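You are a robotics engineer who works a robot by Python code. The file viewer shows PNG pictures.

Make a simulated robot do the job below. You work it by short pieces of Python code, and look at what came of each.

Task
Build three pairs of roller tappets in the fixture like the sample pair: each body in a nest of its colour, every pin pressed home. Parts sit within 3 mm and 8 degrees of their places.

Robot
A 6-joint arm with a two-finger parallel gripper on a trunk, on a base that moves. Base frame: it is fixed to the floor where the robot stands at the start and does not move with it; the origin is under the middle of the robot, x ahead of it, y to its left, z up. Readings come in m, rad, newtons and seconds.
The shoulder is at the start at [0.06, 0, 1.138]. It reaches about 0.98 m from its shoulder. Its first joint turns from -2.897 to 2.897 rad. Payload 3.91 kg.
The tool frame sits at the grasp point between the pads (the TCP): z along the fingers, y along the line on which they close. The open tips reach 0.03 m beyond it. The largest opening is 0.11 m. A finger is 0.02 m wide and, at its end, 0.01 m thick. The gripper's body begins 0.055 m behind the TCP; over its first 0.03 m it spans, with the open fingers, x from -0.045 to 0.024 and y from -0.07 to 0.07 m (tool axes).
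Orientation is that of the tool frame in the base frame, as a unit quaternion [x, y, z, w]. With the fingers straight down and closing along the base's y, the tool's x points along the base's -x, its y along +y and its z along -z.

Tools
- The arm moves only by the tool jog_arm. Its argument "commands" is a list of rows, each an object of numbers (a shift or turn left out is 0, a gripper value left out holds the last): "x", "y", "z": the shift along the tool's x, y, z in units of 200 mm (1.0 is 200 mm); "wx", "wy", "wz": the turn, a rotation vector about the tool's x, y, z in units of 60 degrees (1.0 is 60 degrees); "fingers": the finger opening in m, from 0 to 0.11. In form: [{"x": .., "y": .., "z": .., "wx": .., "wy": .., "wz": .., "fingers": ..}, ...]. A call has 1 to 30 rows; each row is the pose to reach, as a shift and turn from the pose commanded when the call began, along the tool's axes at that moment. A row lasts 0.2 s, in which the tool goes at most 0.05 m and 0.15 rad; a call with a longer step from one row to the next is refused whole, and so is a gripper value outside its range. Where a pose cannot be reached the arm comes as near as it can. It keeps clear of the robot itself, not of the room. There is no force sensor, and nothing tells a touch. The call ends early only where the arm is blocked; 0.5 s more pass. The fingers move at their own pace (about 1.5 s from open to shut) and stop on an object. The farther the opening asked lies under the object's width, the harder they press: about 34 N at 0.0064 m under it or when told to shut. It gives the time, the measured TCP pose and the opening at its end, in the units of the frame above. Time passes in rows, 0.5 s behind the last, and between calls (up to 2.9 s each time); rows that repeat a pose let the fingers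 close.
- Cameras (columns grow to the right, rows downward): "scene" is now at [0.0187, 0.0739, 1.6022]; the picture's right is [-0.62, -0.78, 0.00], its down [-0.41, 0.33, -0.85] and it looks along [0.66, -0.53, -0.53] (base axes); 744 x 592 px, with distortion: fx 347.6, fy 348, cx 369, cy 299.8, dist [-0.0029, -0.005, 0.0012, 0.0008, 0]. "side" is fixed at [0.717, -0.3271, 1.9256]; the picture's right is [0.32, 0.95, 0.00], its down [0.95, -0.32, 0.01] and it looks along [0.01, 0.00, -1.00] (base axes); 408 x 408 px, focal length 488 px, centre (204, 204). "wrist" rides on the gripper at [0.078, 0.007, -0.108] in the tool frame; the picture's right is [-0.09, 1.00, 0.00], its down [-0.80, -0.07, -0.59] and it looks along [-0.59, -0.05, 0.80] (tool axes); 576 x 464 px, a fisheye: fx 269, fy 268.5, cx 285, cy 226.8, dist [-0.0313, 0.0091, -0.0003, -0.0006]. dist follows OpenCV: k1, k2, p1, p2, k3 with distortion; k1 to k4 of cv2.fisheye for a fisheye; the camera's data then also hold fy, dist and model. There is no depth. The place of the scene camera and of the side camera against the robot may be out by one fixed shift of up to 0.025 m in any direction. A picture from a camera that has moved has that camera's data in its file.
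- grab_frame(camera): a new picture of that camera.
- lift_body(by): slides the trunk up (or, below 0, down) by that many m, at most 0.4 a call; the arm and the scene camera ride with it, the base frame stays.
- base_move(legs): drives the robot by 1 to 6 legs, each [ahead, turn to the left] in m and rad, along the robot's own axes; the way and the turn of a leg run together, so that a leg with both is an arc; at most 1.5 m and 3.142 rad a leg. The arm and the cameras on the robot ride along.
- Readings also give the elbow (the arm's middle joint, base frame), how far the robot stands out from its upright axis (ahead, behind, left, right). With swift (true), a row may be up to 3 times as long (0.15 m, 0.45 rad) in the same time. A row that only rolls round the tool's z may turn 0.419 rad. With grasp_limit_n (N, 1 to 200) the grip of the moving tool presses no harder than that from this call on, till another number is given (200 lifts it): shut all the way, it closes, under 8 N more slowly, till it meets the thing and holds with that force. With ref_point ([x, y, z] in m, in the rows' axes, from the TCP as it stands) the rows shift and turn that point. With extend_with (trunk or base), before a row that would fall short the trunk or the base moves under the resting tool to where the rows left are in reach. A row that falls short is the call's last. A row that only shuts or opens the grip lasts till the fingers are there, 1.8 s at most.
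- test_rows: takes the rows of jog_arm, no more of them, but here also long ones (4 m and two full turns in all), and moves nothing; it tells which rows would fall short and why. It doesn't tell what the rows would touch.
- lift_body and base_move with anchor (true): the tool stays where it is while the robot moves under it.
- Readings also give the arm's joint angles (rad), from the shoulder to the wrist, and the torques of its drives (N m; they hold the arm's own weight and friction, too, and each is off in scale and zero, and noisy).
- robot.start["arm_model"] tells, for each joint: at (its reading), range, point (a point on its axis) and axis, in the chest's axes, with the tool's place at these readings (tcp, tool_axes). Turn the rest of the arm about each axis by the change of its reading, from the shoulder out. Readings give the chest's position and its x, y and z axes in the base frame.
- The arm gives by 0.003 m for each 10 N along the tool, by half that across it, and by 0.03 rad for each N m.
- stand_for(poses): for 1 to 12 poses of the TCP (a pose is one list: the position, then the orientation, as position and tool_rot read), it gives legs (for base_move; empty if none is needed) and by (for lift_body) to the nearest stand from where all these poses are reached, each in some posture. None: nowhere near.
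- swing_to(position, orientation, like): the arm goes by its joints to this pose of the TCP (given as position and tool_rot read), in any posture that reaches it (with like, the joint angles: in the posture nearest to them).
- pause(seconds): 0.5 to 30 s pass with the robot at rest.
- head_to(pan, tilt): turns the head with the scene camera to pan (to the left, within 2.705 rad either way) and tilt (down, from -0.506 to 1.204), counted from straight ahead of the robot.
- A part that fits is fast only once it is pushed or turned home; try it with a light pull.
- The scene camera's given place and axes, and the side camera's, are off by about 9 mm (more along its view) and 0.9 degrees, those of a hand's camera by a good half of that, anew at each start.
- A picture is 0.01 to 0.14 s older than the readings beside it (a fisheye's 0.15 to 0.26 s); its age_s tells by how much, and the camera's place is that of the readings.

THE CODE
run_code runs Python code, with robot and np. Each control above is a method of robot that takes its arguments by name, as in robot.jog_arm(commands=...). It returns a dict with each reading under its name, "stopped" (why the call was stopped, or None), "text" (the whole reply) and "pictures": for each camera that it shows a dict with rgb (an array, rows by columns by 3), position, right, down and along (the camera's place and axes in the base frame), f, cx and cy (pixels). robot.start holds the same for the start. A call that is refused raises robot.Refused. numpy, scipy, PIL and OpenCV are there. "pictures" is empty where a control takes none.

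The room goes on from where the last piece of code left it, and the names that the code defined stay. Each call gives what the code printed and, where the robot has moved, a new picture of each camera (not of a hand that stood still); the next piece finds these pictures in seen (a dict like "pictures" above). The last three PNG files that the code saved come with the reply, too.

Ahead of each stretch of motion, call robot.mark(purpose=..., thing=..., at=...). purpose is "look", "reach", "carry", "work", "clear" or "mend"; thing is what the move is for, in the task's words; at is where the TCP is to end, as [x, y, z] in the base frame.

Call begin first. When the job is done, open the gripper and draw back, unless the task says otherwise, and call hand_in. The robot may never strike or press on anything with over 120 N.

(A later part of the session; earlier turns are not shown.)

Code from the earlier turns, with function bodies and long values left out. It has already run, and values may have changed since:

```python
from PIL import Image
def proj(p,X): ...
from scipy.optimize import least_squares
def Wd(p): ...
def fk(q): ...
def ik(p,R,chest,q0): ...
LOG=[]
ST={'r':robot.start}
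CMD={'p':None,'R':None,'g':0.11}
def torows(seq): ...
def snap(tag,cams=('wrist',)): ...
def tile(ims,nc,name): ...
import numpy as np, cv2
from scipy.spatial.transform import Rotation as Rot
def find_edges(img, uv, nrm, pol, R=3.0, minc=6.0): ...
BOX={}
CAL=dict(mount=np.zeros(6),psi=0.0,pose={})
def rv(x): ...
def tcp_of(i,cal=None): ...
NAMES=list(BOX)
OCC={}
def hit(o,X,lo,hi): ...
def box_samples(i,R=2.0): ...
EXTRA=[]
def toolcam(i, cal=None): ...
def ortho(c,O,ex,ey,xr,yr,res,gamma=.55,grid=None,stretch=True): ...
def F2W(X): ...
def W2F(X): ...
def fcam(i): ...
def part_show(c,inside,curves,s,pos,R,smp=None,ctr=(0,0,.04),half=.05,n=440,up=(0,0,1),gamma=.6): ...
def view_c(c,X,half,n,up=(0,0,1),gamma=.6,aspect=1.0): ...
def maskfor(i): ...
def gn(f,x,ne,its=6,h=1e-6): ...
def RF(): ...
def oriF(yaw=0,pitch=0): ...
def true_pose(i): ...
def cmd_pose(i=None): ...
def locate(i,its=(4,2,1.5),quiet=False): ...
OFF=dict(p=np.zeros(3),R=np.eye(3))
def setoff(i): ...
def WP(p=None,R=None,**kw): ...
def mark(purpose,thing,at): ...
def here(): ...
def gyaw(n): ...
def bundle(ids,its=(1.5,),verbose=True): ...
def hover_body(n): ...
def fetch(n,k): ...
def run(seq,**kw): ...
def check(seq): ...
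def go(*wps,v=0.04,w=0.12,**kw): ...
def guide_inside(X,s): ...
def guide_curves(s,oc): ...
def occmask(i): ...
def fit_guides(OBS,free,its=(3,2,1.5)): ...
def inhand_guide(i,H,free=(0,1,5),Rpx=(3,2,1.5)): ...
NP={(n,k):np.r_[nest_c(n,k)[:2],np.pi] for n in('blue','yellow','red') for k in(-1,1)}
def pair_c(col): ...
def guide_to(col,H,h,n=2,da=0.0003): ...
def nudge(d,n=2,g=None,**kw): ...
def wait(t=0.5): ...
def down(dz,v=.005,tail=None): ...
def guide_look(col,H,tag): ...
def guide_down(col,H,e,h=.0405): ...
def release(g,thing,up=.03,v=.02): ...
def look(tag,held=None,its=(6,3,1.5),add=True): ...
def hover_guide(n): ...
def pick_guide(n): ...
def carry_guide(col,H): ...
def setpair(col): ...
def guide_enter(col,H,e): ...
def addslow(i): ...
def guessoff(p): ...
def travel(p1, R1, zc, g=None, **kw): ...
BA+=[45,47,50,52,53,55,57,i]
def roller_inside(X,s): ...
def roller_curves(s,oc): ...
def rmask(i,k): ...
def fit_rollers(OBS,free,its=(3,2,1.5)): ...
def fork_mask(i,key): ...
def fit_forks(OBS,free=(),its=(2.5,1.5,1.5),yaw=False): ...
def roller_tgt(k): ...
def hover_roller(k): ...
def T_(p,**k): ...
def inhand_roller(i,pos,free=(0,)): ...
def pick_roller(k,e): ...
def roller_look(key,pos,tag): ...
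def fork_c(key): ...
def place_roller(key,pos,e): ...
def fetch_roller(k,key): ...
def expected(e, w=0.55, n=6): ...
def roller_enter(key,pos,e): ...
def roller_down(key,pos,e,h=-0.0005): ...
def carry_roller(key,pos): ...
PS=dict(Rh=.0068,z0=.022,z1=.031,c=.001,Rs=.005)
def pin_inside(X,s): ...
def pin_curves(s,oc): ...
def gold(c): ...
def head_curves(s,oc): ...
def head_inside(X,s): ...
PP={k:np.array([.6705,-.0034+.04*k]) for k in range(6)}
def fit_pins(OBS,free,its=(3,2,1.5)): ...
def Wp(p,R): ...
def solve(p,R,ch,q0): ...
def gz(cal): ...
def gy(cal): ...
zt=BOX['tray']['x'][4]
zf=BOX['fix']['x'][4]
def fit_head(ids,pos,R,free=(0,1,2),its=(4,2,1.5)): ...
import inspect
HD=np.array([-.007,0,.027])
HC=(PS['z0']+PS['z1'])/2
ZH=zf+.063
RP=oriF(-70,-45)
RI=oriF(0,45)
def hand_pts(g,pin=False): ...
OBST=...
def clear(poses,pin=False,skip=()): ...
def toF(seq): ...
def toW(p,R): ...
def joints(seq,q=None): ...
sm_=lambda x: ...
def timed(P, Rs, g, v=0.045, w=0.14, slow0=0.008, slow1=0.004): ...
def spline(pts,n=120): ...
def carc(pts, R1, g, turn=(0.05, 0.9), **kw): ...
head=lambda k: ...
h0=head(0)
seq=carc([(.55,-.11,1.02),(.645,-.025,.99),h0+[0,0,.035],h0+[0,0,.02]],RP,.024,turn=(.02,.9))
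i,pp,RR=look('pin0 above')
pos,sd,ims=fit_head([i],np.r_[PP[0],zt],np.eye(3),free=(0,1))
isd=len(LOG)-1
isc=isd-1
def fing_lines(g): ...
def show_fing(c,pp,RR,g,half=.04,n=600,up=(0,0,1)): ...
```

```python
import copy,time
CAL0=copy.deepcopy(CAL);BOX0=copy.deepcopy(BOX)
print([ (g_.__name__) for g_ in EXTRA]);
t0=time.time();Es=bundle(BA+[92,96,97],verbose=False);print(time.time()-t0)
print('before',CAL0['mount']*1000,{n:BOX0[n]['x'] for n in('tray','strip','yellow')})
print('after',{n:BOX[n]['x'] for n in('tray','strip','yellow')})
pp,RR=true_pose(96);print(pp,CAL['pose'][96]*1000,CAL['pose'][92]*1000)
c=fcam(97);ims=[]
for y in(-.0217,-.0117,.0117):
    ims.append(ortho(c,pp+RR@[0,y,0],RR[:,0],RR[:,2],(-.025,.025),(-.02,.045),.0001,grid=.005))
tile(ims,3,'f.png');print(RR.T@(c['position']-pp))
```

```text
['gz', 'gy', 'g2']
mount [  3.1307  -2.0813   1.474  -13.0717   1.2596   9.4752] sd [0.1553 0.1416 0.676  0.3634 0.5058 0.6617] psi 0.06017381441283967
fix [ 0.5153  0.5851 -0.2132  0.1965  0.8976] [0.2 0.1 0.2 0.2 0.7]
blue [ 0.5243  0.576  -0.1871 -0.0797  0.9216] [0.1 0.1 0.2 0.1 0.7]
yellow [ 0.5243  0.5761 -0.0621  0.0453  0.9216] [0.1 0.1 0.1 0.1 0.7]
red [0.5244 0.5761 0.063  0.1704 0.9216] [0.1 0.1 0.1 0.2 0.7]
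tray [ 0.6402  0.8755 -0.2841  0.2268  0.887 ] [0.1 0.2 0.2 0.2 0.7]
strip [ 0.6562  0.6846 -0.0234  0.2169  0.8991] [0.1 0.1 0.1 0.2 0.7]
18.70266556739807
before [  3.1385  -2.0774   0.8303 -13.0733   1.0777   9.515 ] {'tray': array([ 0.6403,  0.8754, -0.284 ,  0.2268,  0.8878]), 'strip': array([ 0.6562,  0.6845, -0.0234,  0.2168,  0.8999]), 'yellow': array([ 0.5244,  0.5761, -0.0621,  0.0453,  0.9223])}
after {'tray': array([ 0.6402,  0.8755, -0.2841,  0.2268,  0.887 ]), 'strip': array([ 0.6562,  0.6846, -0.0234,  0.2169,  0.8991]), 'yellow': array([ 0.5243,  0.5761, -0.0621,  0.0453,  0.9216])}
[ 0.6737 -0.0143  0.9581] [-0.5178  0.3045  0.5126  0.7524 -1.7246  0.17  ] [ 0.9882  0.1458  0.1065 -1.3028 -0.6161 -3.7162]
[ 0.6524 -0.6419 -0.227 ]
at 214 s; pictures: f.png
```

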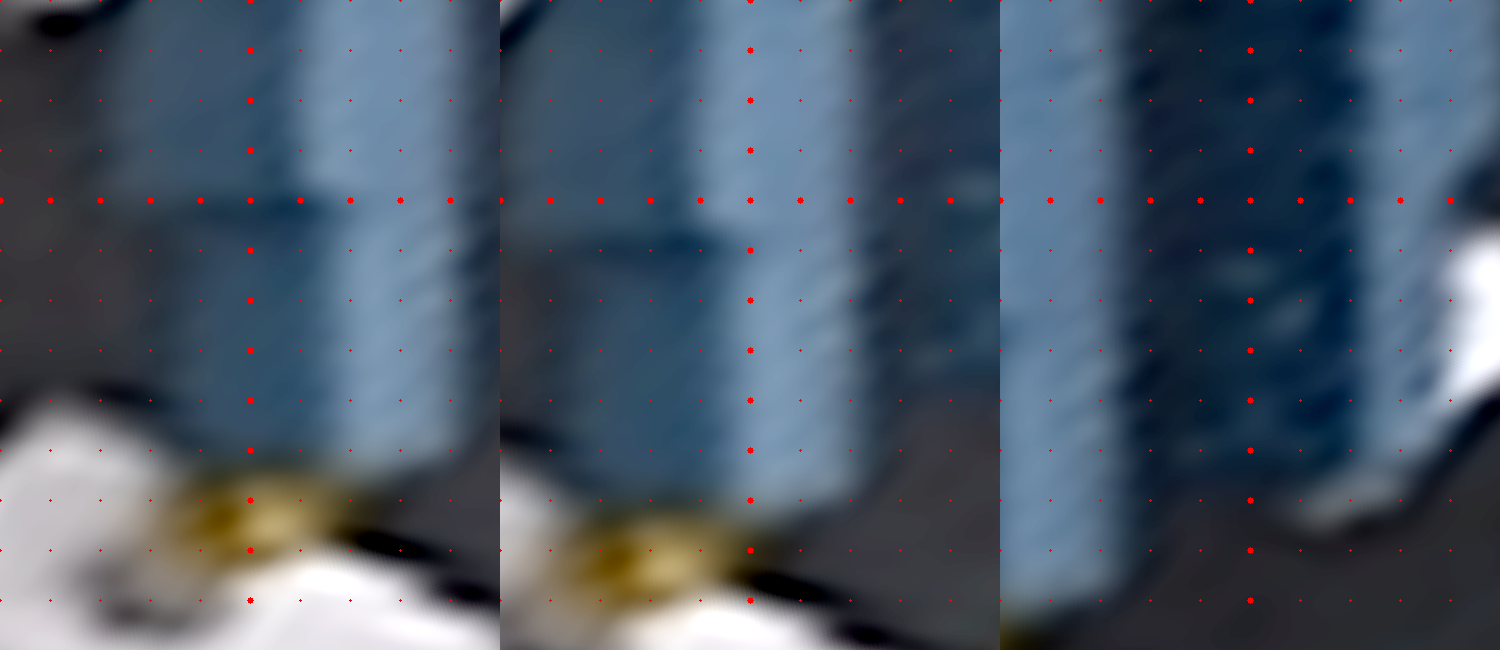

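```python
CAL.update(copy.deepcopy(CAL0))
for n in BOX: BOX[n]['x']=BOX0[n]['x'].copy()
locate(96,(2,1.5));setoff(96)
HD=np.array([-.007,0,.026]);PP[0]=pos[:2].copy();h0=head(0)
OFF['p']=OFF['p']+.4*(np.array([0,-.0005,-.003])-OFF['p']);OFF['R']=np.eye(3)
go(WP(h0-RP@HD+[0,0,.010],RP),WP(h0-RP@HD+[0,0,.003],RP),WP(h0-RP@HD,RP,n=2))
i,pp,RR=look('pin0 at')
pos,sd,ims=fit_head([96,i],np.r_[PP[0],zt],np.eye(3),free=(0,1,2));print(pos,sd)
print('head in tool mm',np.round(RR.T@(pos+[0,0,HC]-pp)*1000,2),'err F mm',np.round((pp+RR@HD-h0)*1000,2))
tile(ims,2,'h.png')
```

```text
loc 96 n 424 med 0.09 tcp [ 0.6735 -0.0139  0.9583] true-cmd mm [-0.67  2.8  -3.65] deg [ 0.2  -0.07  0.16] true-read [-0.6  0.8  0.7  1.3 -2.1  0.1] sd [0.06 0.07 0.09]
t 215.2 tcp(T) [ 0.6746 -0.0164  0.939 ] err mm [-0.6  0.8 -2.6] rot err deg [ 0.16  0.08 -0.1 ] grip 0.0233 stopped None q [0.538, 1.253, 0.0, 0.815, 0.642, 1.566, 0.834] tq [-0.5, -42.26, 0.15, -7.72, 0.71, 0.75, 0.0]
pic 99 pin0 at wrist
loc 99 n 400 med 0.10 tcp [ 0.6752 -0.0147  0.9384] true-cmd mm [-0.03  2.6  -3.24] deg [ 0.17 -0.04  0.17] true-read [ 0.7  1.6  0.2  1.5 -1.1 -0.1] sd [0.06 0.06 0.07]
[ 0.6696 -0.0022  0.8828] [0.0001 0.0001 0.0007]
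head in tool mm [-10.51  -0.94  29.76] err F mm [0.35 1.17 0.19]
at 216 s; pictures: scene, wrist, side, h.png
```

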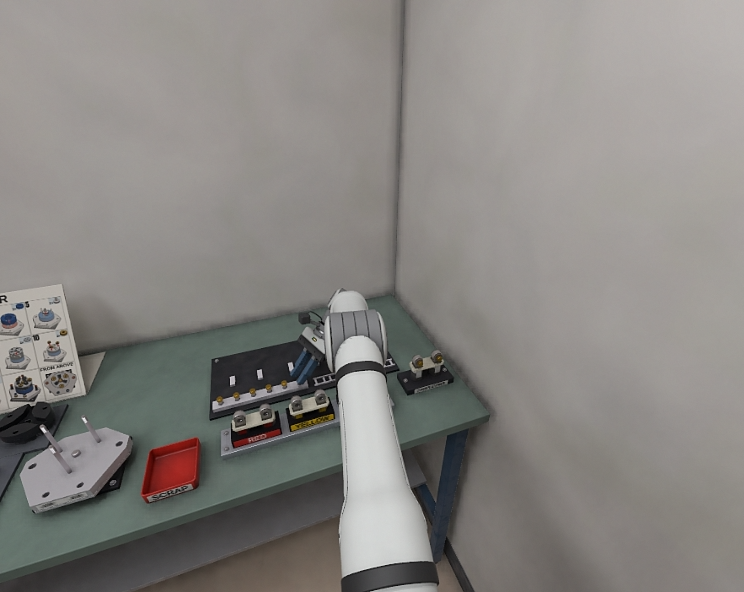

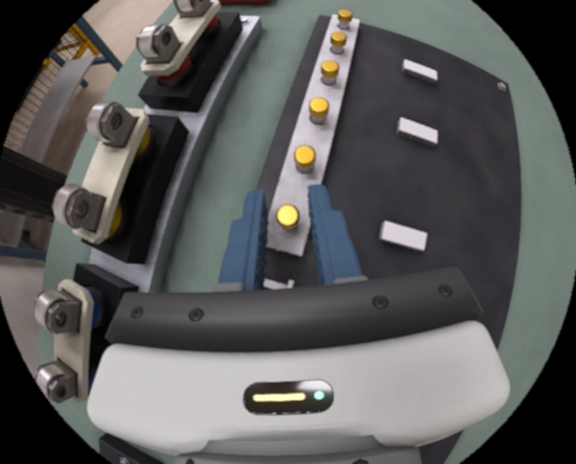

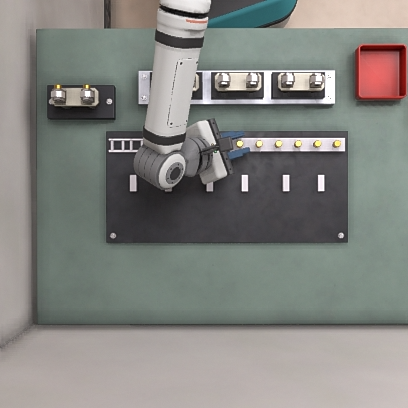

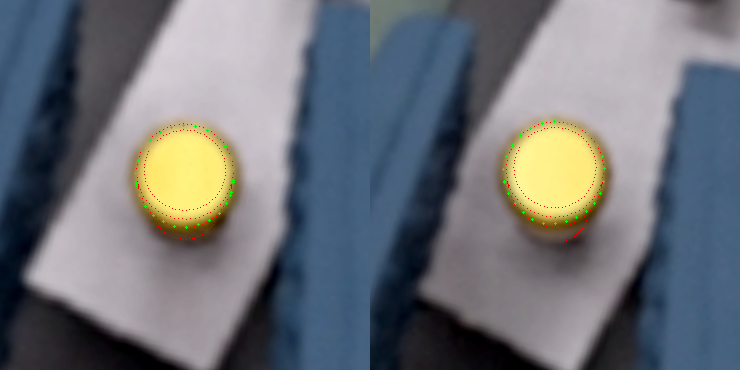

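```python
ims=[]
for k in range(6):
    ims.append(part_show(fcam(99),pin_inside,pin_curves,PS,np.r_[PP[k],zt],np.eye(3),None,(0,0,.022),.018,370,(0,1,1)))
for k in(1,3):
    ims.append(part_show(fcam(97),pin_inside,pin_curves,PS,np.r_[PP[k],zt],np.eye(3),None,(0,0,.022),.018,370,(0,0,1)))
tile(ims,4,'h.png');print(PP)
```

```text
{0: array([ 0.6702, -0.0032]), 1: array([0.6704, 0.0368]), 2: array([0.6705, 0.0767]), 3: array([0.6704, 0.1168]), 4: array([0.6705, 0.1569]), 5: array([0.6704, 0.1967])}
at 216 s; pictures: h.png
```

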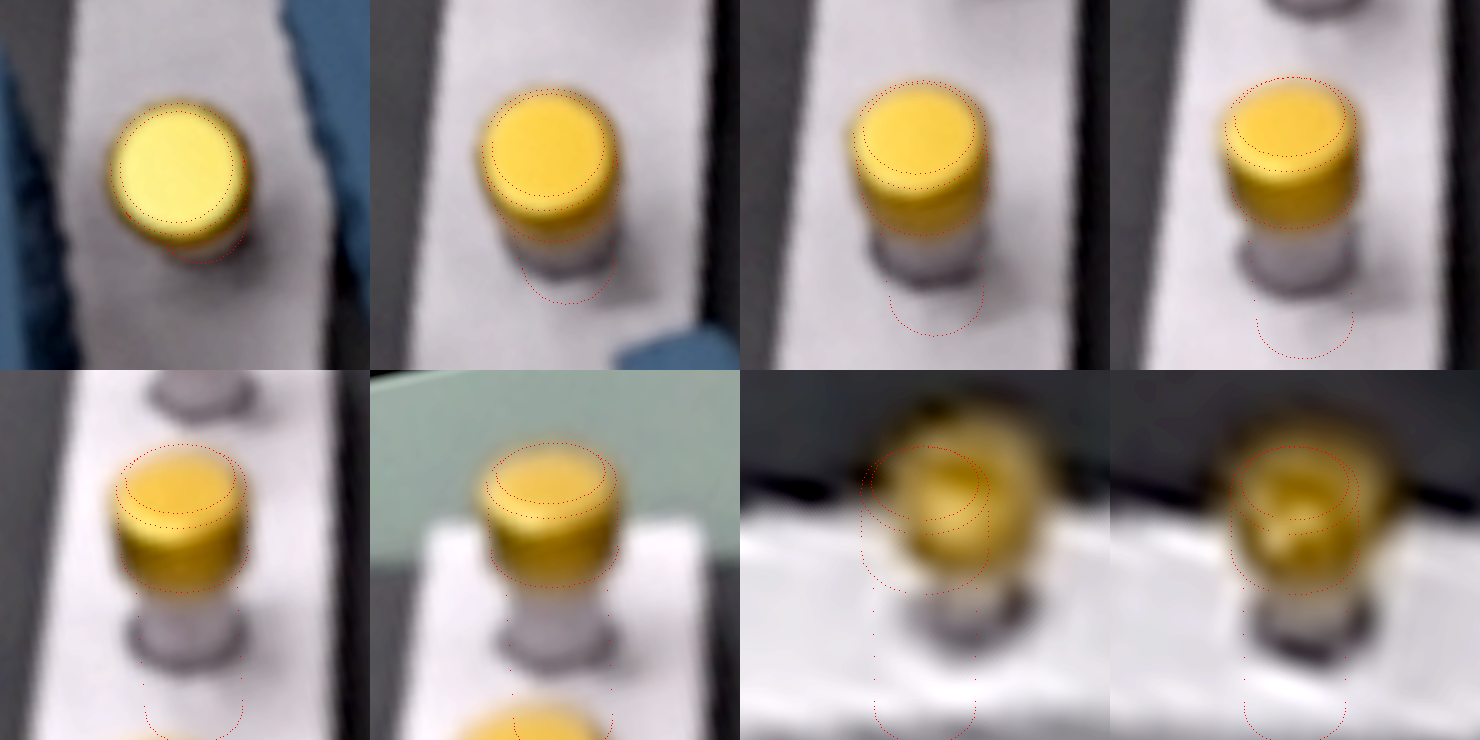

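```python
nudge([-.00035,-.00115,.0005],n=1)
go(dict(g=0.0,n=2))
HELD=(np.array([-.032,-.008,.016]),np.array([.004,.008,.052]))
OCC.pop('pin0',None)
i,pp,RR=look('pin0 gripped',HELD)
pos,sd,ims=fit_head([i],np.r_[PP[0],zt],np.eye(3),free=(0,1));print(pos,sd)
print('head in tool mm',np.round(RR.T@(pos+[0,0,HC]-pp)*1000,2),'axis in tool',RR.T@[0,0,-1.])
tile(ims,1,'h.png')
```

```text
t 216.0 tcp(T) [ 0.6748 -0.0176  0.9393] err mm [-0.1  0.8 -2.8] rot err deg [ 0.16  0.08 -0.1 ] grip 0.0233 stopped None q [0.538, 1.253, 0.0, 0.815, 0.642, 1.567, 0.834] tq [-0.06, -42.71, 0.09, -7.44, 0.65, 0.9, -0.08]
t 217.0 tcp(T) [ 0.6749 -0.0177  0.9391] err mm [ 0.   0.7 -3. ] rot err deg [ 0.16  0.08 -0.1 ] grip 0.0122 stopped None q [0.538, 1.253, 0.0, 0.813, 0.642, 1.569, 0.836] tq [-0.23, -42.56, 0.01, -7.35, 0.66, 0.77, -0.04]
pic 100 pin0 gripped wrist
loc 100 n 393 med 0.10 tcp [ 0.6753 -0.0157  0.9389] true-cmd mm [ 0.41  2.77 -3.24] deg [ 0.16 -0.03  0.18] true-read [ 0.5  1.6  0.3  2.  -1.4  0.9] sd [0.06 0.06 0.08]
[ 0.6702 -0.0032  0.8878] [0.005 0.005]
head in tool mm [-7.5  -0.48 26.46] axis in tool [-0.7089 -0.0014  0.7053]
at 218 s; pictures: scene, wrist, side, h.png
```

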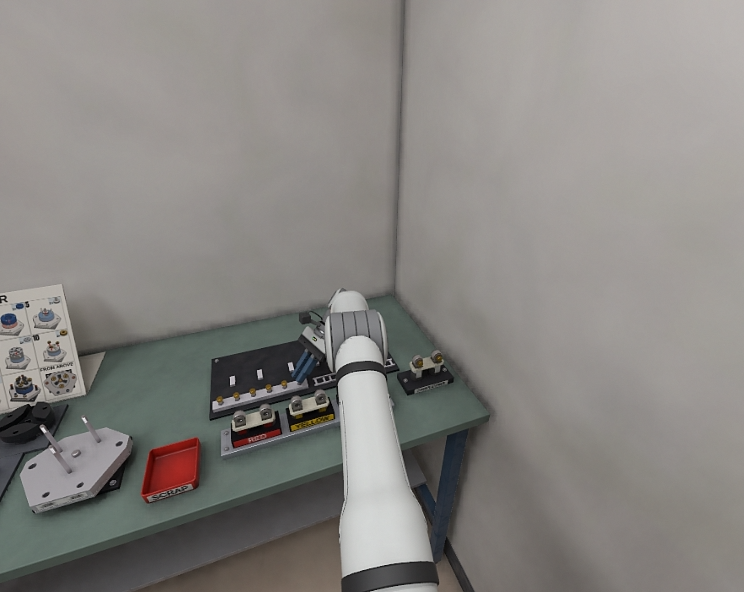

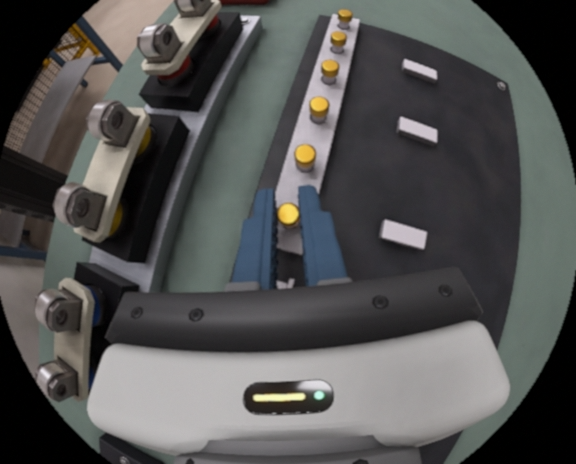

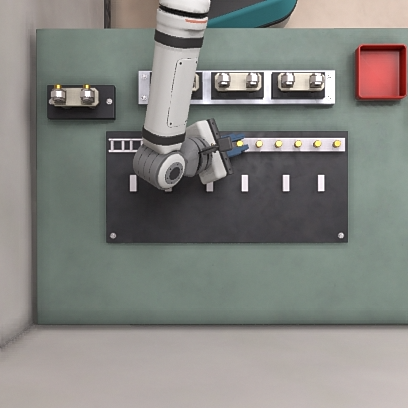

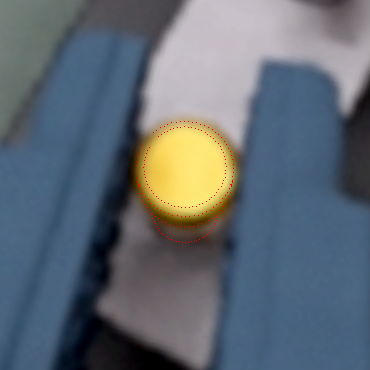

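```python
def chest(): return np.array(ST['r']['chest position'])
def jarc(pts,R1,g,qseed,turn=(.12,.85),off1=None,pre=None,**kw):
    # the head point HD runs along pts (true frame); the wrist joints run straight from their start to their end values
    p0,R0=here();X=spline([p0+R0@HD]+list(pts),160);s=np.linspace(0,1,len(X));ch=chest()
    o0=OFF['p'].copy();o1=o0 if off1 is None else np.array(off1);hh=sm_((s-turn[0])/(turn[1]-turn[0]))
    Rc0=cmd_pose()[1];Xw=F2W(X-(o0+(o1-o0)*hh[:,None]));Xw+=np.outer(1-hh,CMD['p']+CMD['R']@HD-Xw[0])
    ia=np.where(s<=turn[0])[0][-1];ib=np.where(s>=turn[1])[0][0];R1w=RF()@R1
    qa=ik(Xw[ia]-CMD['R']@HD,CMD['R'],ch,np.array(ST['r']['joint angles']))[0];qb,e,m=ik(Xw[ib]-R1w@HD,R1w,ch,np.array(qseed));assert e<1e-4 and m>.03,(qb,e,m)
    P=[];Rs=[];q=qa.copy();Q=[]
    for j,(x,h) in enumerate(zip(Xw,hh)):
        if j<=ia: R=CMD['R']
        elif j>=ib: R=R1w
        else:
            q[4:]=qa[4:]+(qb[4:]-qa[4:])*h
            def f(y):
                q[[0,1,3]]=y;pp,RR,_=fk(q);return pp+RR@HD+ch-x
            y=least_squares(f,q[[0,1,3]]).x;q[[0,1,3]]=y;R=fk(q)[1];Q.append(q.copy())
        P.append(x-R@HD);Rs.append(R)
    OFF['p']=o1;OFF['R']=np.eye(3)
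    return timed(np.array(P),Rot.from_matrix(Rs),g,**kw),np.array(Q)
ORDER=[('blue',-1),('blue',1),('yellow',-1),('yellow',1),('red',-1),('red',1)]
hole=lambda n:np.r_[NP[n][0]-.0108,NP[n][1],ZH]
OFFsave=copy.deepcopy(OFF)
H=hole(ORDER[0]);hp=(lambda p,R:p+R@HD)(*here())
def carry_pts(hp,H,gap=.040):
    e=H-[gap,0,0];m=(hp+e)/2
    return [hp+[0,0,.02],hp+[0,0,.04],hp+(e-hp)*[.12,.15,0]+[0,0,.092],np.r_[m[0],m[1]+(e[1]-hp[1])*.1,1.028],np.r_[e[0]+.012,e[1]+(hp[1]-e[1])*.08,1.012],e+[-.006,0,.018],e+[-.004,0,.004],e]
seq,Q=jarc(carry_pts(hp,H),RI,0.0,[.5,.5,0,2.4,-.3,-.56,0],off1=(0,0,-.002))
print(len(seq),clear(toF(seq),True));print(np.round(Q[::10],2));print(np.round(joints(seq),2))
print(np.round([p+R@HD for p,R,g in toF(seq)],3))
print(robot.test_rows(commands=torows(seq))['text'][:800])
```

```text
21 {('fing', 'strip'): (24, 0), ('pin', 'table'): (21, 0), ('pin', 'tray'): (14, 0), ('pin', 'strip'): (2, 0), ('pin', 'forks'): (10, 20), ('pin', 'guides'): (16, 20)}
[[ 0.54  1.18  0.    0.84  0.64  1.61  0.87]
 [ 0.54  1.1   0.    0.92  0.61  1.56  0.86]
 [ 0.53  0.97  0.    1.07  0.52  1.43  0.83]
 [ 0.51  0.84  0.    1.23  0.4   1.25  0.78]
 [ 0.47  0.72  0.    1.42  0.24  1.02  0.73]
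 [ 0.44  0.6   0.    1.62  0.07  0.77  0.67]
 [ 0.44  0.51  0.    1.81 -0.11  0.5   0.61]
 [ 0.47  0.44  0.    1.99 -0.29  0.24  0.55]
 [ 0.52  0.4   0.    2.13 -0.45  0.    0.49]
 [ 0.6   0.38  0.    2.23 -0.59 -0.2   0.45]
 [ 0.68  0.38  0.    2.3  -0.69 -0.35  0.41]
 [ 0.74  0.38  0.    2.34 -0.75 -0.44  0.39]]
[[ 0.54  1.23  0.    0.82  0.64  1.58  0.85]
 [ 0.54  1.19  0.    0.83  0.64  1.61  0.87]
 [ 0.54  1.05  0.    0.98  0.58  1.51  0.85]
 [ 0.53  0.94  0.    1.11  0.5   1.39  0.82]
 [ 0.51  0.86  0.    1.21  0.42  1.28  0.79]
 [ 0.49  0.79  0.    1.31  0.34  1.16  0.76]
 [ 0.47  0.73  0.    1.4   0.26  1.04  0.74]
 [ 0.46  0.67  0.    1.5   0.18  0.92  0.71]
 [ 0.45  0.62  0.    1.59  0.1   0.8   0.68]
 [ 0.44  0.57  0.    1.68  0.01  0.68  0.65]
 [ 0.44  0.52  0.    1.77 -0.07  0.56  0.62]
 [ 0.44  0.49  0.    1.86 -0.16  0.44  0.59]
 [ 0.46  0.45  0.    1.95 -0.25  0.3   0.56]
 [ 0.48  0.42  0.    2.03 -0.34  0.17  0.53]
 [ 0.52  0.4   0.    2.12 -0.44  0.02  0.5 ]
 [ 0.58  0.38  0.    2.2  -0.55 -0.15  0.46]
 [ 0.67  0.38  0.    2.29 -0.68 -0.34  0.41]
 [ 0.77  0.4   0.    2.36 -0.75 -0.47  0.36]
 [ 0.8   0.46  0.    2.38 -0.69 -0.53  0.27]
 [ 0.79  0.5   0.    2.37 -0.66 -0.55  0.23]
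 [ 0.79  0.51  0.    2.36 -0.65 -0.56  0.23]]
[[ 0.67  -0.006  0.929]
 [ 0.67  -0.006  0.958]
 [ 0.662 -0.016  0.991]
 [ 0.653 -0.025  1.005]
 [ 0.647 -0.032  1.011]
 [ 0.641 -0.04   1.015]
 [ 0.634 -0.047  1.018]
 [ 0.628 -0.055  1.021]
 [ 0.621 -0.063  1.023]
 [ 0.614 -0.071  1.025]
 [ 0.606 -0.079  1.027]
 [ 0.598 -0.087  1.028]
 [ 0.59  -0.094  1.028]
 [ 0.581 -0.102  1.028]
 [ 0.57  -0.11   1.027]
 [ 0.555 -0.121  1.025]
 [ 0.533 -0.135  1.02 ]
 [ 0.502 -0.155  1.002]
 [ 0.494 -0.161  0.978]
 [ 0.496 -0.161  0.965]
 [ 0.5   -0.161  0.961]]
every row is in reach
at 218 s; pictures: scene, wrist, side
```

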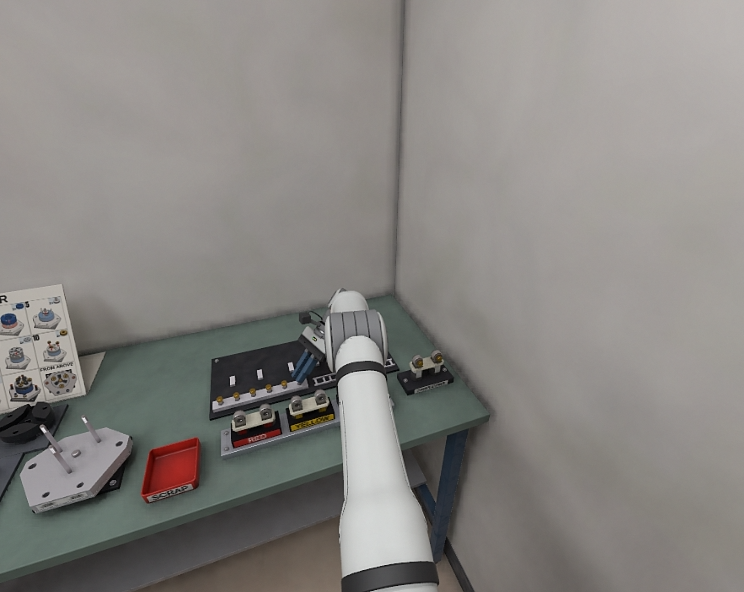

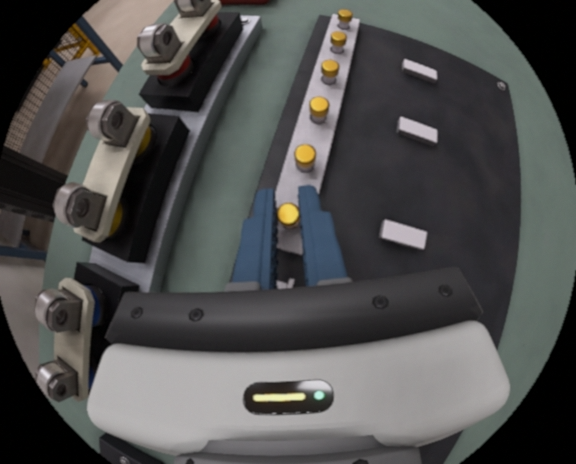

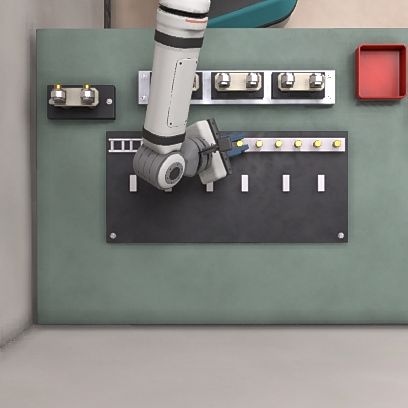

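```python
def carry_pts(hp,H,gap=.040):
    e=H-[gap,0,0];m=(hp+e)/2
    return [hp+[0,0,.02],hp+[0,0,.04],hp+(e-hp)*[.12,.15,0]+[0,0,.098],np.r_[m[0],m[1]+(e[1]-hp[1])*.1,1.038],np.r_[e[0]+.012,e[1]+(hp[1]-e[1])*.08,1.018],e+[-.006,0,.018],e+[-.004,0,.004],e]
def best_arc(pts,R1,g,qseed,**kw):
    o=copy.deepcopy(OFF);best=None
    for w,s0 in((.145,.003),(.138,.003),(.13,.003),(.142,.0036),(.134,.0026),(.148,.0033)):
        OFF.update(copy.deepcopy(o));seq,Q=jarc(pts,R1,g,qseed,w=w,slow0=s0*kw.get('s0',1),**{k:v for k,v in kw.items() if k!='s0'});J=joints(seq);q6=J[:,5];m=np.abs(np.r_[q6,(q6[1:]+q6[:-1])/2]).min()
        if np.abs(np.diff(J,axis=0)).max()>.45: m=-1
        if best is None or m>best[0]: best=(m,seq,J)
        if m>.026: break
    print('rows',len(best[1]),'min q6 %.3f'%best[0],'end q',np.round(best[2][-1],2));return best[1]
OFF.update(copy.deepcopy(OFFsave))
seq=best_arc(carry_pts(hp,H),RI,0.0,[.5,.5,0,2.4,-.3,-.56,0],off1=(0,0,-.002))
print(clear(toF(seq)[3:],True));t=robot.test_rows(commands=torows(seq))['text'];print(t)
assert t.startswith('every row')
mark('carry','pin',H-[.0045,0,0]-RI@HD)
run(seq)
wait();p=snap('pin0 before hole');p['held']=HELD;i=len(LOG)-1
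print(ST['r']['text'])
Image.fromarray(LOG[i]['rgb']).resize((1152,928),Image.BICUBIC).save('w.png')
```

```text
rows 21 min q6 0.029 end q [ 0.79  0.51  0.    2.36 -0.65 -0.56  0.23]
{('pin', 'forks'): (10, 17), ('pin', 'guides'): (16, 17)}
every row is in reach
t 222.3 tcp(T) [ 0.4751 -0.1622  0.974 ] err mm [-1.7 -0.8 -2.7] rot err deg [ 0.27 -0.09 -0.27] grip 0.0122 stopped None q [0.791, 0.52, 0.0, 2.361, -0.634, -0.56, 0.211] tq [0.22, -24.75, 0.06, -4.38, 0.16, -1.11, 0.01]
pic 101 pin0 before hole wrist
time: 222.8
position: [0.3983, -0.3056, 0.974]
tool_rot: [0.149, 0.912, -0.065, 0.378]
grip_width: 0.0122
joint angles: [0.791, 0.52, 0.0, 2.361, -0.634, -0.56, 0.211]
joint torques: [-0.2, -24.4, -0.02, -4.21, 0.23, -1.23, -0.05]
elbow: [0.1715, -0.1654, 1.4673]
trunk travel left (down, up): [-0.563, 0.047]
robot x, y, heading: [-0.0525, 0.0028, 0.001]
stands out: [0.484, 0.26, 0.263, 0.351]
chest position: [-0.0536, -0.0006, 1.1385]
chest axes: [[1.0, 0.0001, -0.0001], [-0.0001, 1.0, 0.0], [0.0001, 0.0, 1.0]]
head pan, tilt: [-0.674, 0.555]
at 223 s; pictures: scene, wrist, side, w.png
```

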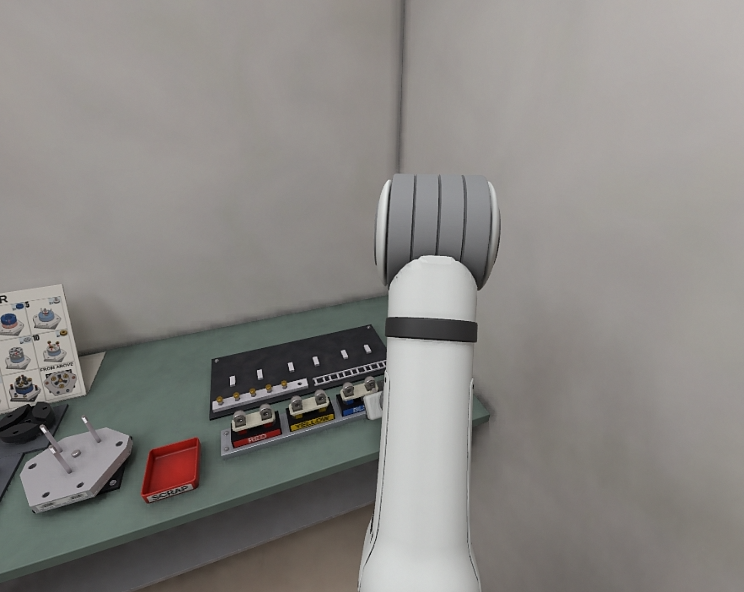

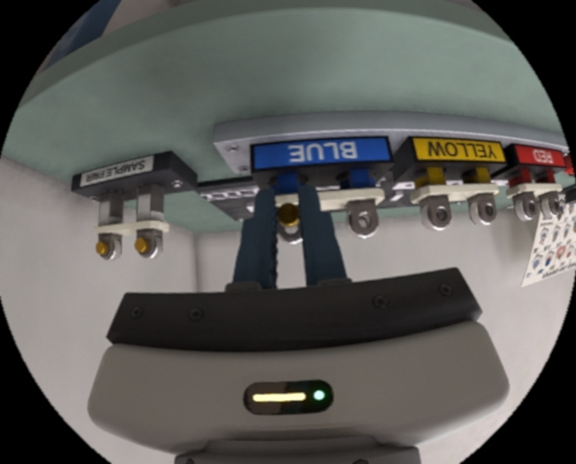

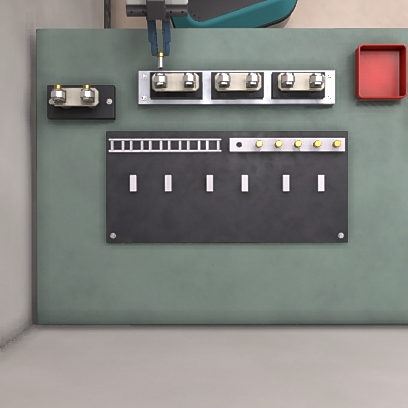

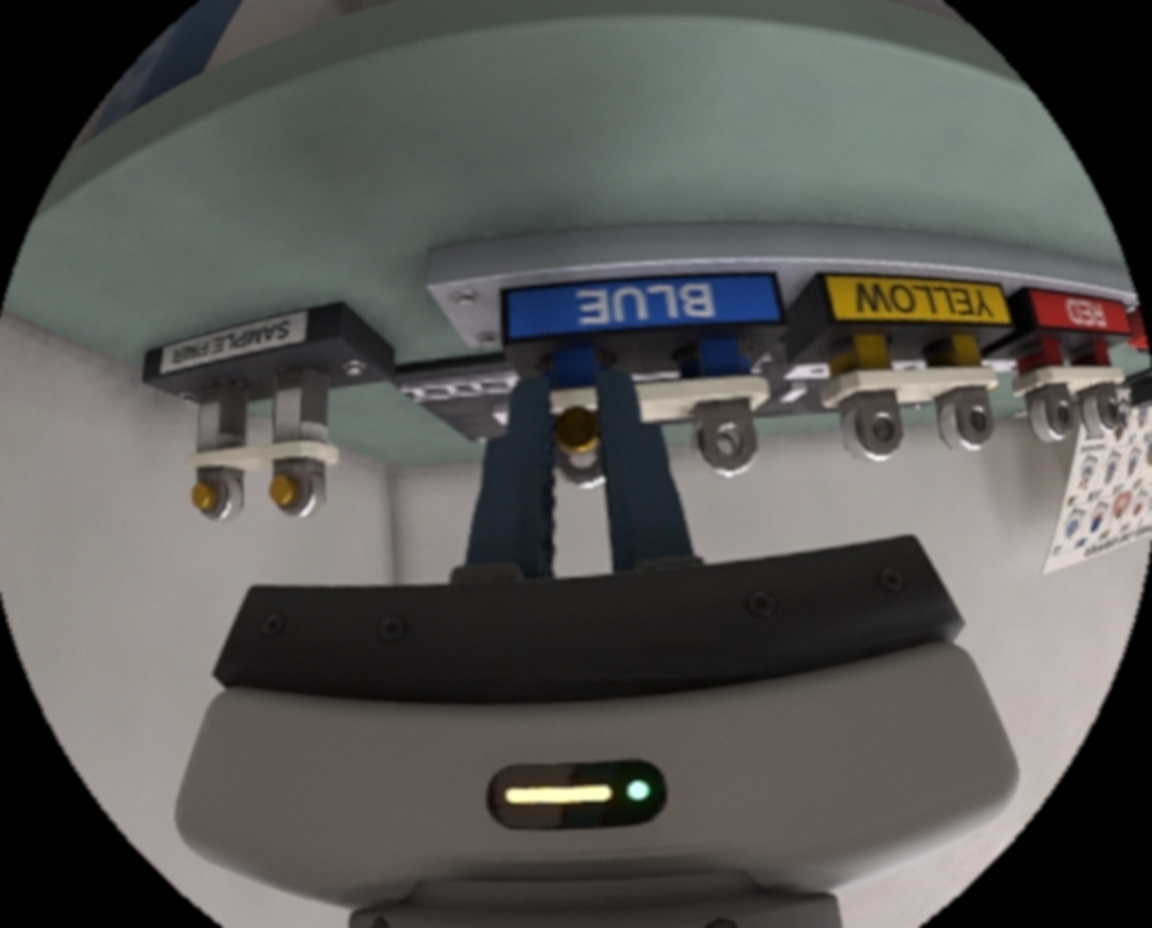

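```python
E=box_samples(101,4);print(len(E),collections.Counter([(NAMES[int(e[0])],int(e[1])) for e in E]) if 'collections' in globals() else {(NAMES[int(e[0])],int(e[1])) for e in E})
pp,RR=locate(101,(4,2,1.5))
c=fcam(101);print(c['position'])
a=ortho(c,[.5396,0,zf],[0,-1,0],[0,0,-1],(-.04,.19),(-.085,-.035),.00016,gamma=.5,grid=None)
b=ortho(c,[.5244,0,zf],[0,-1,0],[0,0,-1],(-.04,.19),(-.035,.02),.00016,gamma=.5,grid=.01)
Image.fromarray(np.vstack([a,b])).save('o.png')
ims=[ortho(c,hole(n),[0,-1,0],[0,0,-1],(-.02,.02),(-.02,.02),.0001,gamma=.5,grid=.005) for n in ORDER]
tile(ims,3,'h.png')
```

```text
143 {('red', 2), ('fix', 0), ('tray', 2), ('yellow', 2), ('k3', 1), ('samp', 1), ('fix', 2), ('tray', 1), ('yellow', 1), ('k3', 3), ('strip', 1), ('samp', 3), ('fix', 1), ('tray', 0), ('samp', 2)}
loc 101 n 143 med 0.08 tcp [ 0.4788 -0.1611  0.9735] true-cmd mm [ 2.16  0.1  -3.25] deg [-0.15  0.06 -0.14] true-read [ 3.5 -0.2 -0.3  3.4  1.  -1.3] sd [0.35 0.28 0.25]
[ 0.3457 -0.1558  0.992 ]
at 223 s; pictures: o.png, h.png
```

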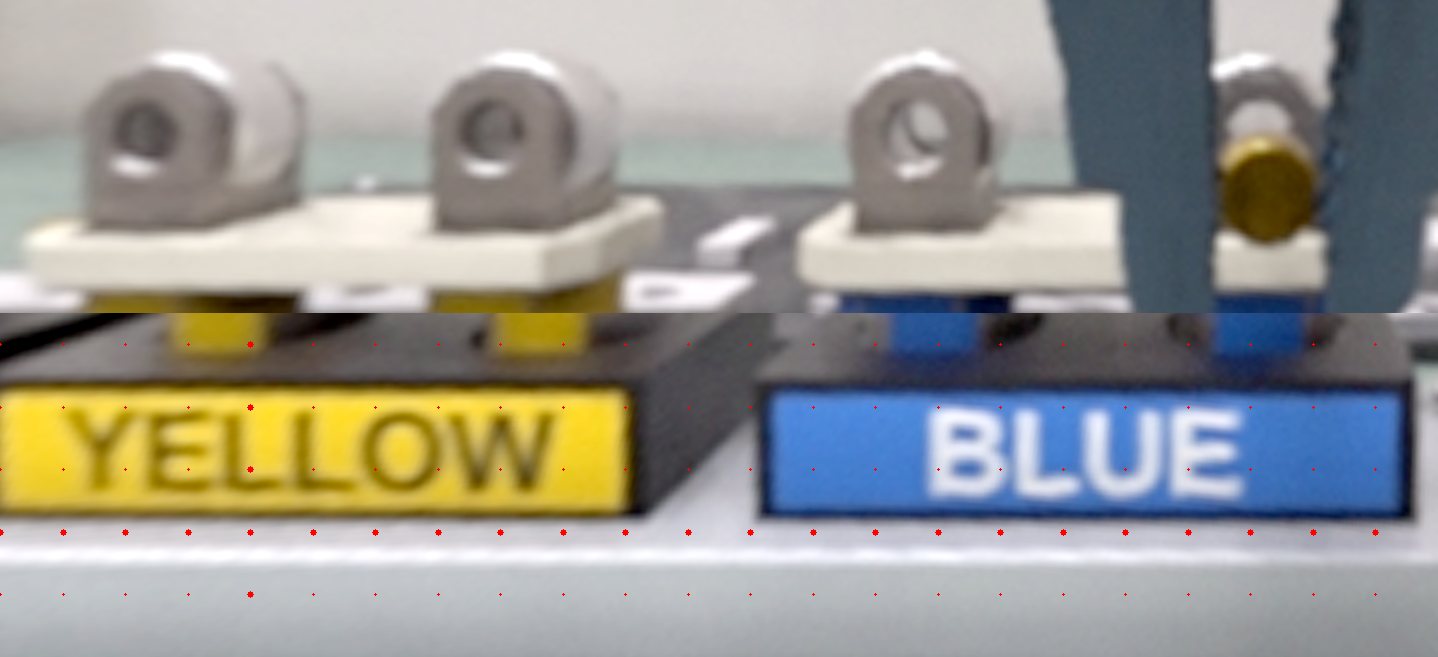

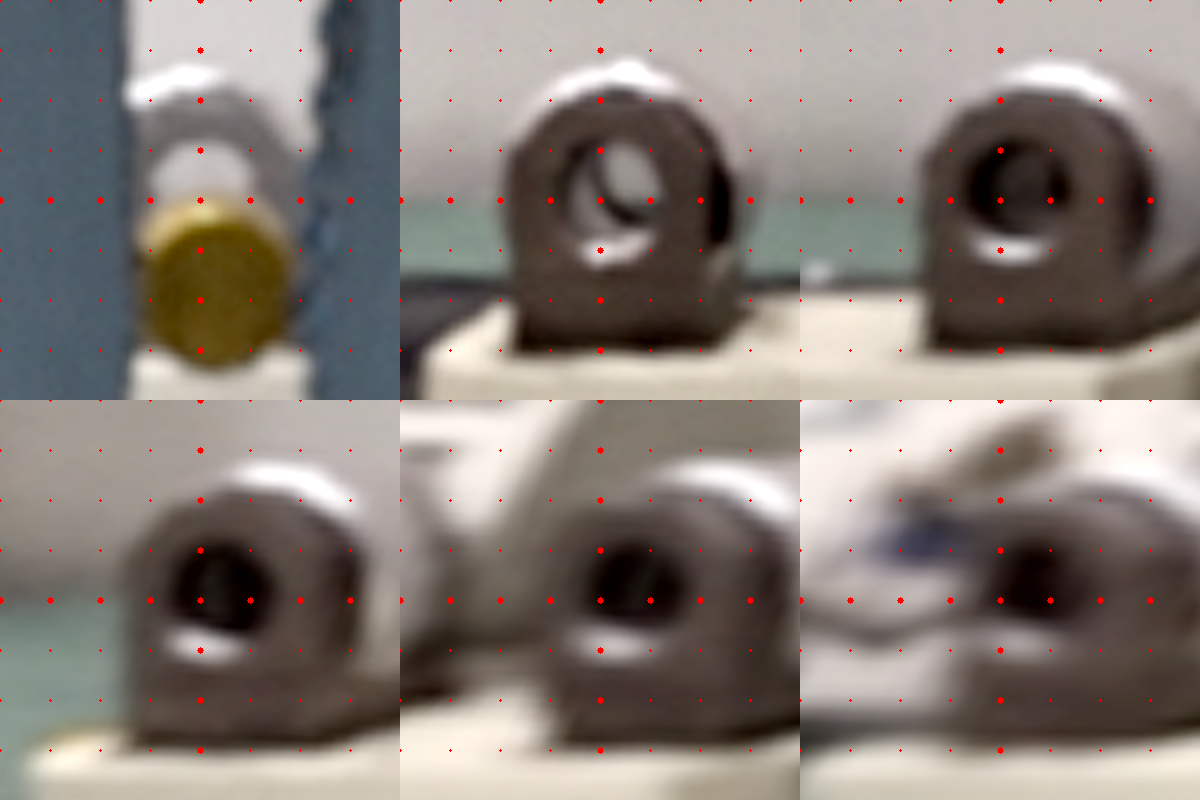

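```python
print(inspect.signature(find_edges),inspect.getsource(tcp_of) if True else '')
print({n:BOX[n]['x'] for n in NAMES})
LAB=dict(w=.0505,z0=zf+.0025,z1=zf+.0215,a=.5241)
BC={n:(BOX[n]['x'][2]+BOX[n]['x'][3])/2 for n in('blue','yellow','red')}
def front_pts(L):
    X=[];N=[];K=[]
    for n,lc in BC.items():
        b=BOX[n]['x']
        for s in(-1,1):
            for z in np.linspace(L['z0']+.003,L['z1']-.003,6): X.append((L['a'],lc+s*L['w'],z));N.append((0,-s,0));K.append(0)
        for l in np.linspace(-.046,.046,16):
            X.append((L['a'],lc+l,L['z0']));N.append((0,0,1));K.append(1)
            X.append((L['a'],lc+l,L['z1']));N.append((0,0,-1));K.append(1)
            X.append((b[0],lc+l,BOX['fix']['x'][4]));N.append((0,0,-1));K.append(2)
        for s in(-1,1):
            for a in np.linspace(b[0]+.004,b[1]-.01,8): X.append((a,b[2] if s<0 else b[3],BOX['fix']['x'][4]));N.append((0,s,0));K.append(3)
    return np.array(X),np.array(N,float),np.array(K)
def edge_pts(c,X,N,T,Rpx,pol,img,minc=4):
    uv=proj(c,X);tn=proj(c,X+T*1e-4)-uv;tn/=np.linalg.norm(tn,axis=1)[:,None];nr=np.c_[-tn[:,1],tn[:,0]];nr*=np.sign(((proj(c,X+N*1e-4)-uv)*nr).sum(1))[:,None]
    ok=(uv[:,0]>8)&(uv[:,0]<568)&(uv[:,1]>8)&(uv[:,1]<456)
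    off,pk,o2=find_edges(img,uv,nr,np.full(len(uv),pol) if np.isscalar(pol) else pol,Rpx,minc);return uv+nr*off[:,None],nr,ok&o2
def front(i,its=(4,2,1.5),free=(),quiet=False,init=True):
    if init or i not in CAL['pose']: CAL['pose'][i]=np.zeros(6)
    img=LOG[i]['rgb'].astype(float).max(2)
    for R_ in its:
        c=fcam(i);X,N,K=front_pts(LAB);T=np.where((K==0)[:,None],[0,0,1.],np.where((K==3)[:,None],[1.,0,0],[0,1.,0]))
        uv,nr,ok=edge_pts(c,X,N,T,R_,1,img);ok&=~maskfor(i)(X)
        ok&=(K!=3)|(((c['position']-X)*N).sum(1)>.01)
        for n in BC:
            b=BOX[n]['x'];ok&=(K!=3)|~hit(c['position'],X+N*.002,np.array([b[0],b[2],zf]),np.array([b[1],b[3],b[4]]))
        def f(x):
            CAL['pose'][i]=x[:6];L=dict(LAB,**dict(zip(free,x[6:])));r=((proj(fcam(i),front_pts(L)[0])-uv)*nr).sum(1)
            return np.r_[r[ok]/.4,x[:6]/np.r_[[.0012]*3,.003,.003,.003],(x[6:]-[LAB[k] for k in free])/.003]
        x,sd=gn(f,np.r_[CAL['pose'][i],[LAB[k] for k in free]],ok.sum());r=f(x)[:ok.sum()]*.4;CAL['pose'][i]=x[:6].copy();LAB.update(dict(zip(free,x[6:])))
    p,R=true_pose(i);pc,Rc=cmd_pose(i)
    if not quiet: print('front',i,'n',ok.sum(),'med',[round(float(np.median(r[K[ok]==k])),2) for k in np.unique(K[ok])],'mad %.2f'%np.median(np.abs(r)),'tcp',p,'true-cmd',np.round((p-pc)*1000,2),'deg',np.round(np.degrees(Rot.from_matrix(R@Rc.T).as_rotvec()),2),'true-read',np.round(x[:6]*1000,1),'sd',np.round(sd[:6]*1000,2))
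    return p,R
pp,RR=front(101,(4,3,2,1.5),('w','z0','z1'));print(LAB['w'],LAB['z0']-zf,LAB['z1']-zf)
c=fcam(101)
b=ortho(c,[.5244,0,zf],[0,-1,0],[0,0,-1],(-.19,.22),(-.035,.02),.00028,gamma=.5,grid=.01)
Image.fromarray(b).save('o.png')
ims=[ortho(c,hole(n),[0,-1,0],[0,0,-1],(-.02,.02),(-.02,.02),.0001,gamma=.5,grid=.005) for n in ORDER]
tile(ims,3,'h.png')
```

```text
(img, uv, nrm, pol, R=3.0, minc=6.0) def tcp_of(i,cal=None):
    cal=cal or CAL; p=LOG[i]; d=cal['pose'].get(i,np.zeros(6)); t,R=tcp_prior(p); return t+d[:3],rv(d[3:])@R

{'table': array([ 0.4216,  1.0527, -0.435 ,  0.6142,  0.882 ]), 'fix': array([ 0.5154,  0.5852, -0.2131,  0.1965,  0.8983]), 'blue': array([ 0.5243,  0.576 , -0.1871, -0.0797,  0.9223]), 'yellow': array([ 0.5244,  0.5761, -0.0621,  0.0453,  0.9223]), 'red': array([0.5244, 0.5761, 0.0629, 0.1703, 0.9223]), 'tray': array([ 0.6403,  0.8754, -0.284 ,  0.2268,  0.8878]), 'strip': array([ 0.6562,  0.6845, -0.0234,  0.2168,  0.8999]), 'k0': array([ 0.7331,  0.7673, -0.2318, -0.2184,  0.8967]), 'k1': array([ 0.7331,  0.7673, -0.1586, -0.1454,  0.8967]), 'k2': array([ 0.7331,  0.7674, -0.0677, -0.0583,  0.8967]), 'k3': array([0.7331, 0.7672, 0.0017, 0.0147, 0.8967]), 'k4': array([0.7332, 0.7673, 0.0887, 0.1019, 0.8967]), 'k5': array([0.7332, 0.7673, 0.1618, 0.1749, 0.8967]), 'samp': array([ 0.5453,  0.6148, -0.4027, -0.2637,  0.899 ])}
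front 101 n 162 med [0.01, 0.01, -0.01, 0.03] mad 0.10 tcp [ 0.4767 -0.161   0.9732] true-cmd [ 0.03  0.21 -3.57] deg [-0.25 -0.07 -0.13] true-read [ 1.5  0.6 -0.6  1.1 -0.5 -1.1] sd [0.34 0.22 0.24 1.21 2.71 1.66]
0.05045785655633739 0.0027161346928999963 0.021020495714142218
at 223 s; pictures: o.png, h.png
```

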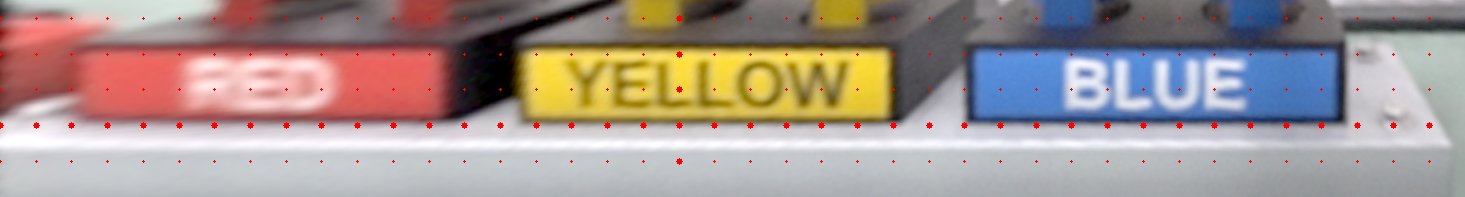

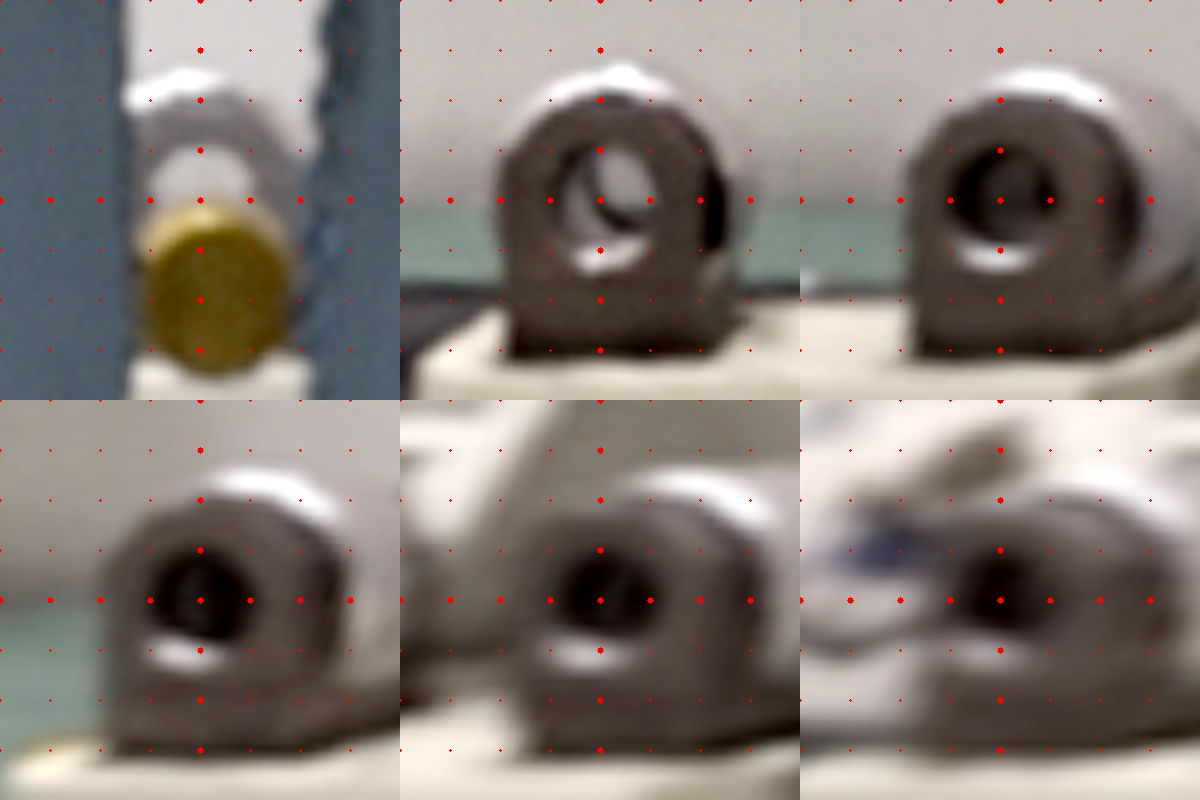

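```python
def pin_pose_tool(hc,ax=(-.7071,0,.7071)):
    ax=np.array(ax,float);ax/=np.linalg.norm(ax);z=-ax;y=np.array([0,1.,0]);y-=z*(y@z);y/=np.linalg.norm(y);return np.array(hc)+ax*HC,np.c_[np.cross(y,z),y,z]
hc=np.array([-7.5,-.48,26.46])/1000;tp,Rt=pin_pose_tool(hc)
ims=[]
for i in(99,100,101):
    c=toolcam(i);ims.append(part_show(c,pin_inside,pin_curves,PS,tp,Rt,None,(0,0,.022),.016,500,(1,0,0),gamma=.6))
for i in(99,100,101):
    c=toolcam(i);ims.append(view_c(c,tp+Rt@[0,0,.022],.016,500,(1,0,0),1.0 if i<101 else .8)['rgb'])
tile(ims,3,'h.png')
ps=snap('pin0 before hole',('side',));isd=len(LOG)-1
print('pin tip F',pp+RR@tp,'head',pp+RR@hc,'hole',H)
v=ortho(fcam(isd),H,[0,-1,0],[-1,0,0],(-.04,.04),(-.03,.07),.0001,gamma=.8,grid=.01);Image.fromarray(v).save('o.png')
```

```text
pic 102 pin0 before hole side
pin tip F [ 0.5278 -0.1617  0.9598] head [ 0.5007 -0.1616  0.9598] hole [ 0.54   -0.1612  0.9613]
at 223 s; pictures: h.png, o.png
```

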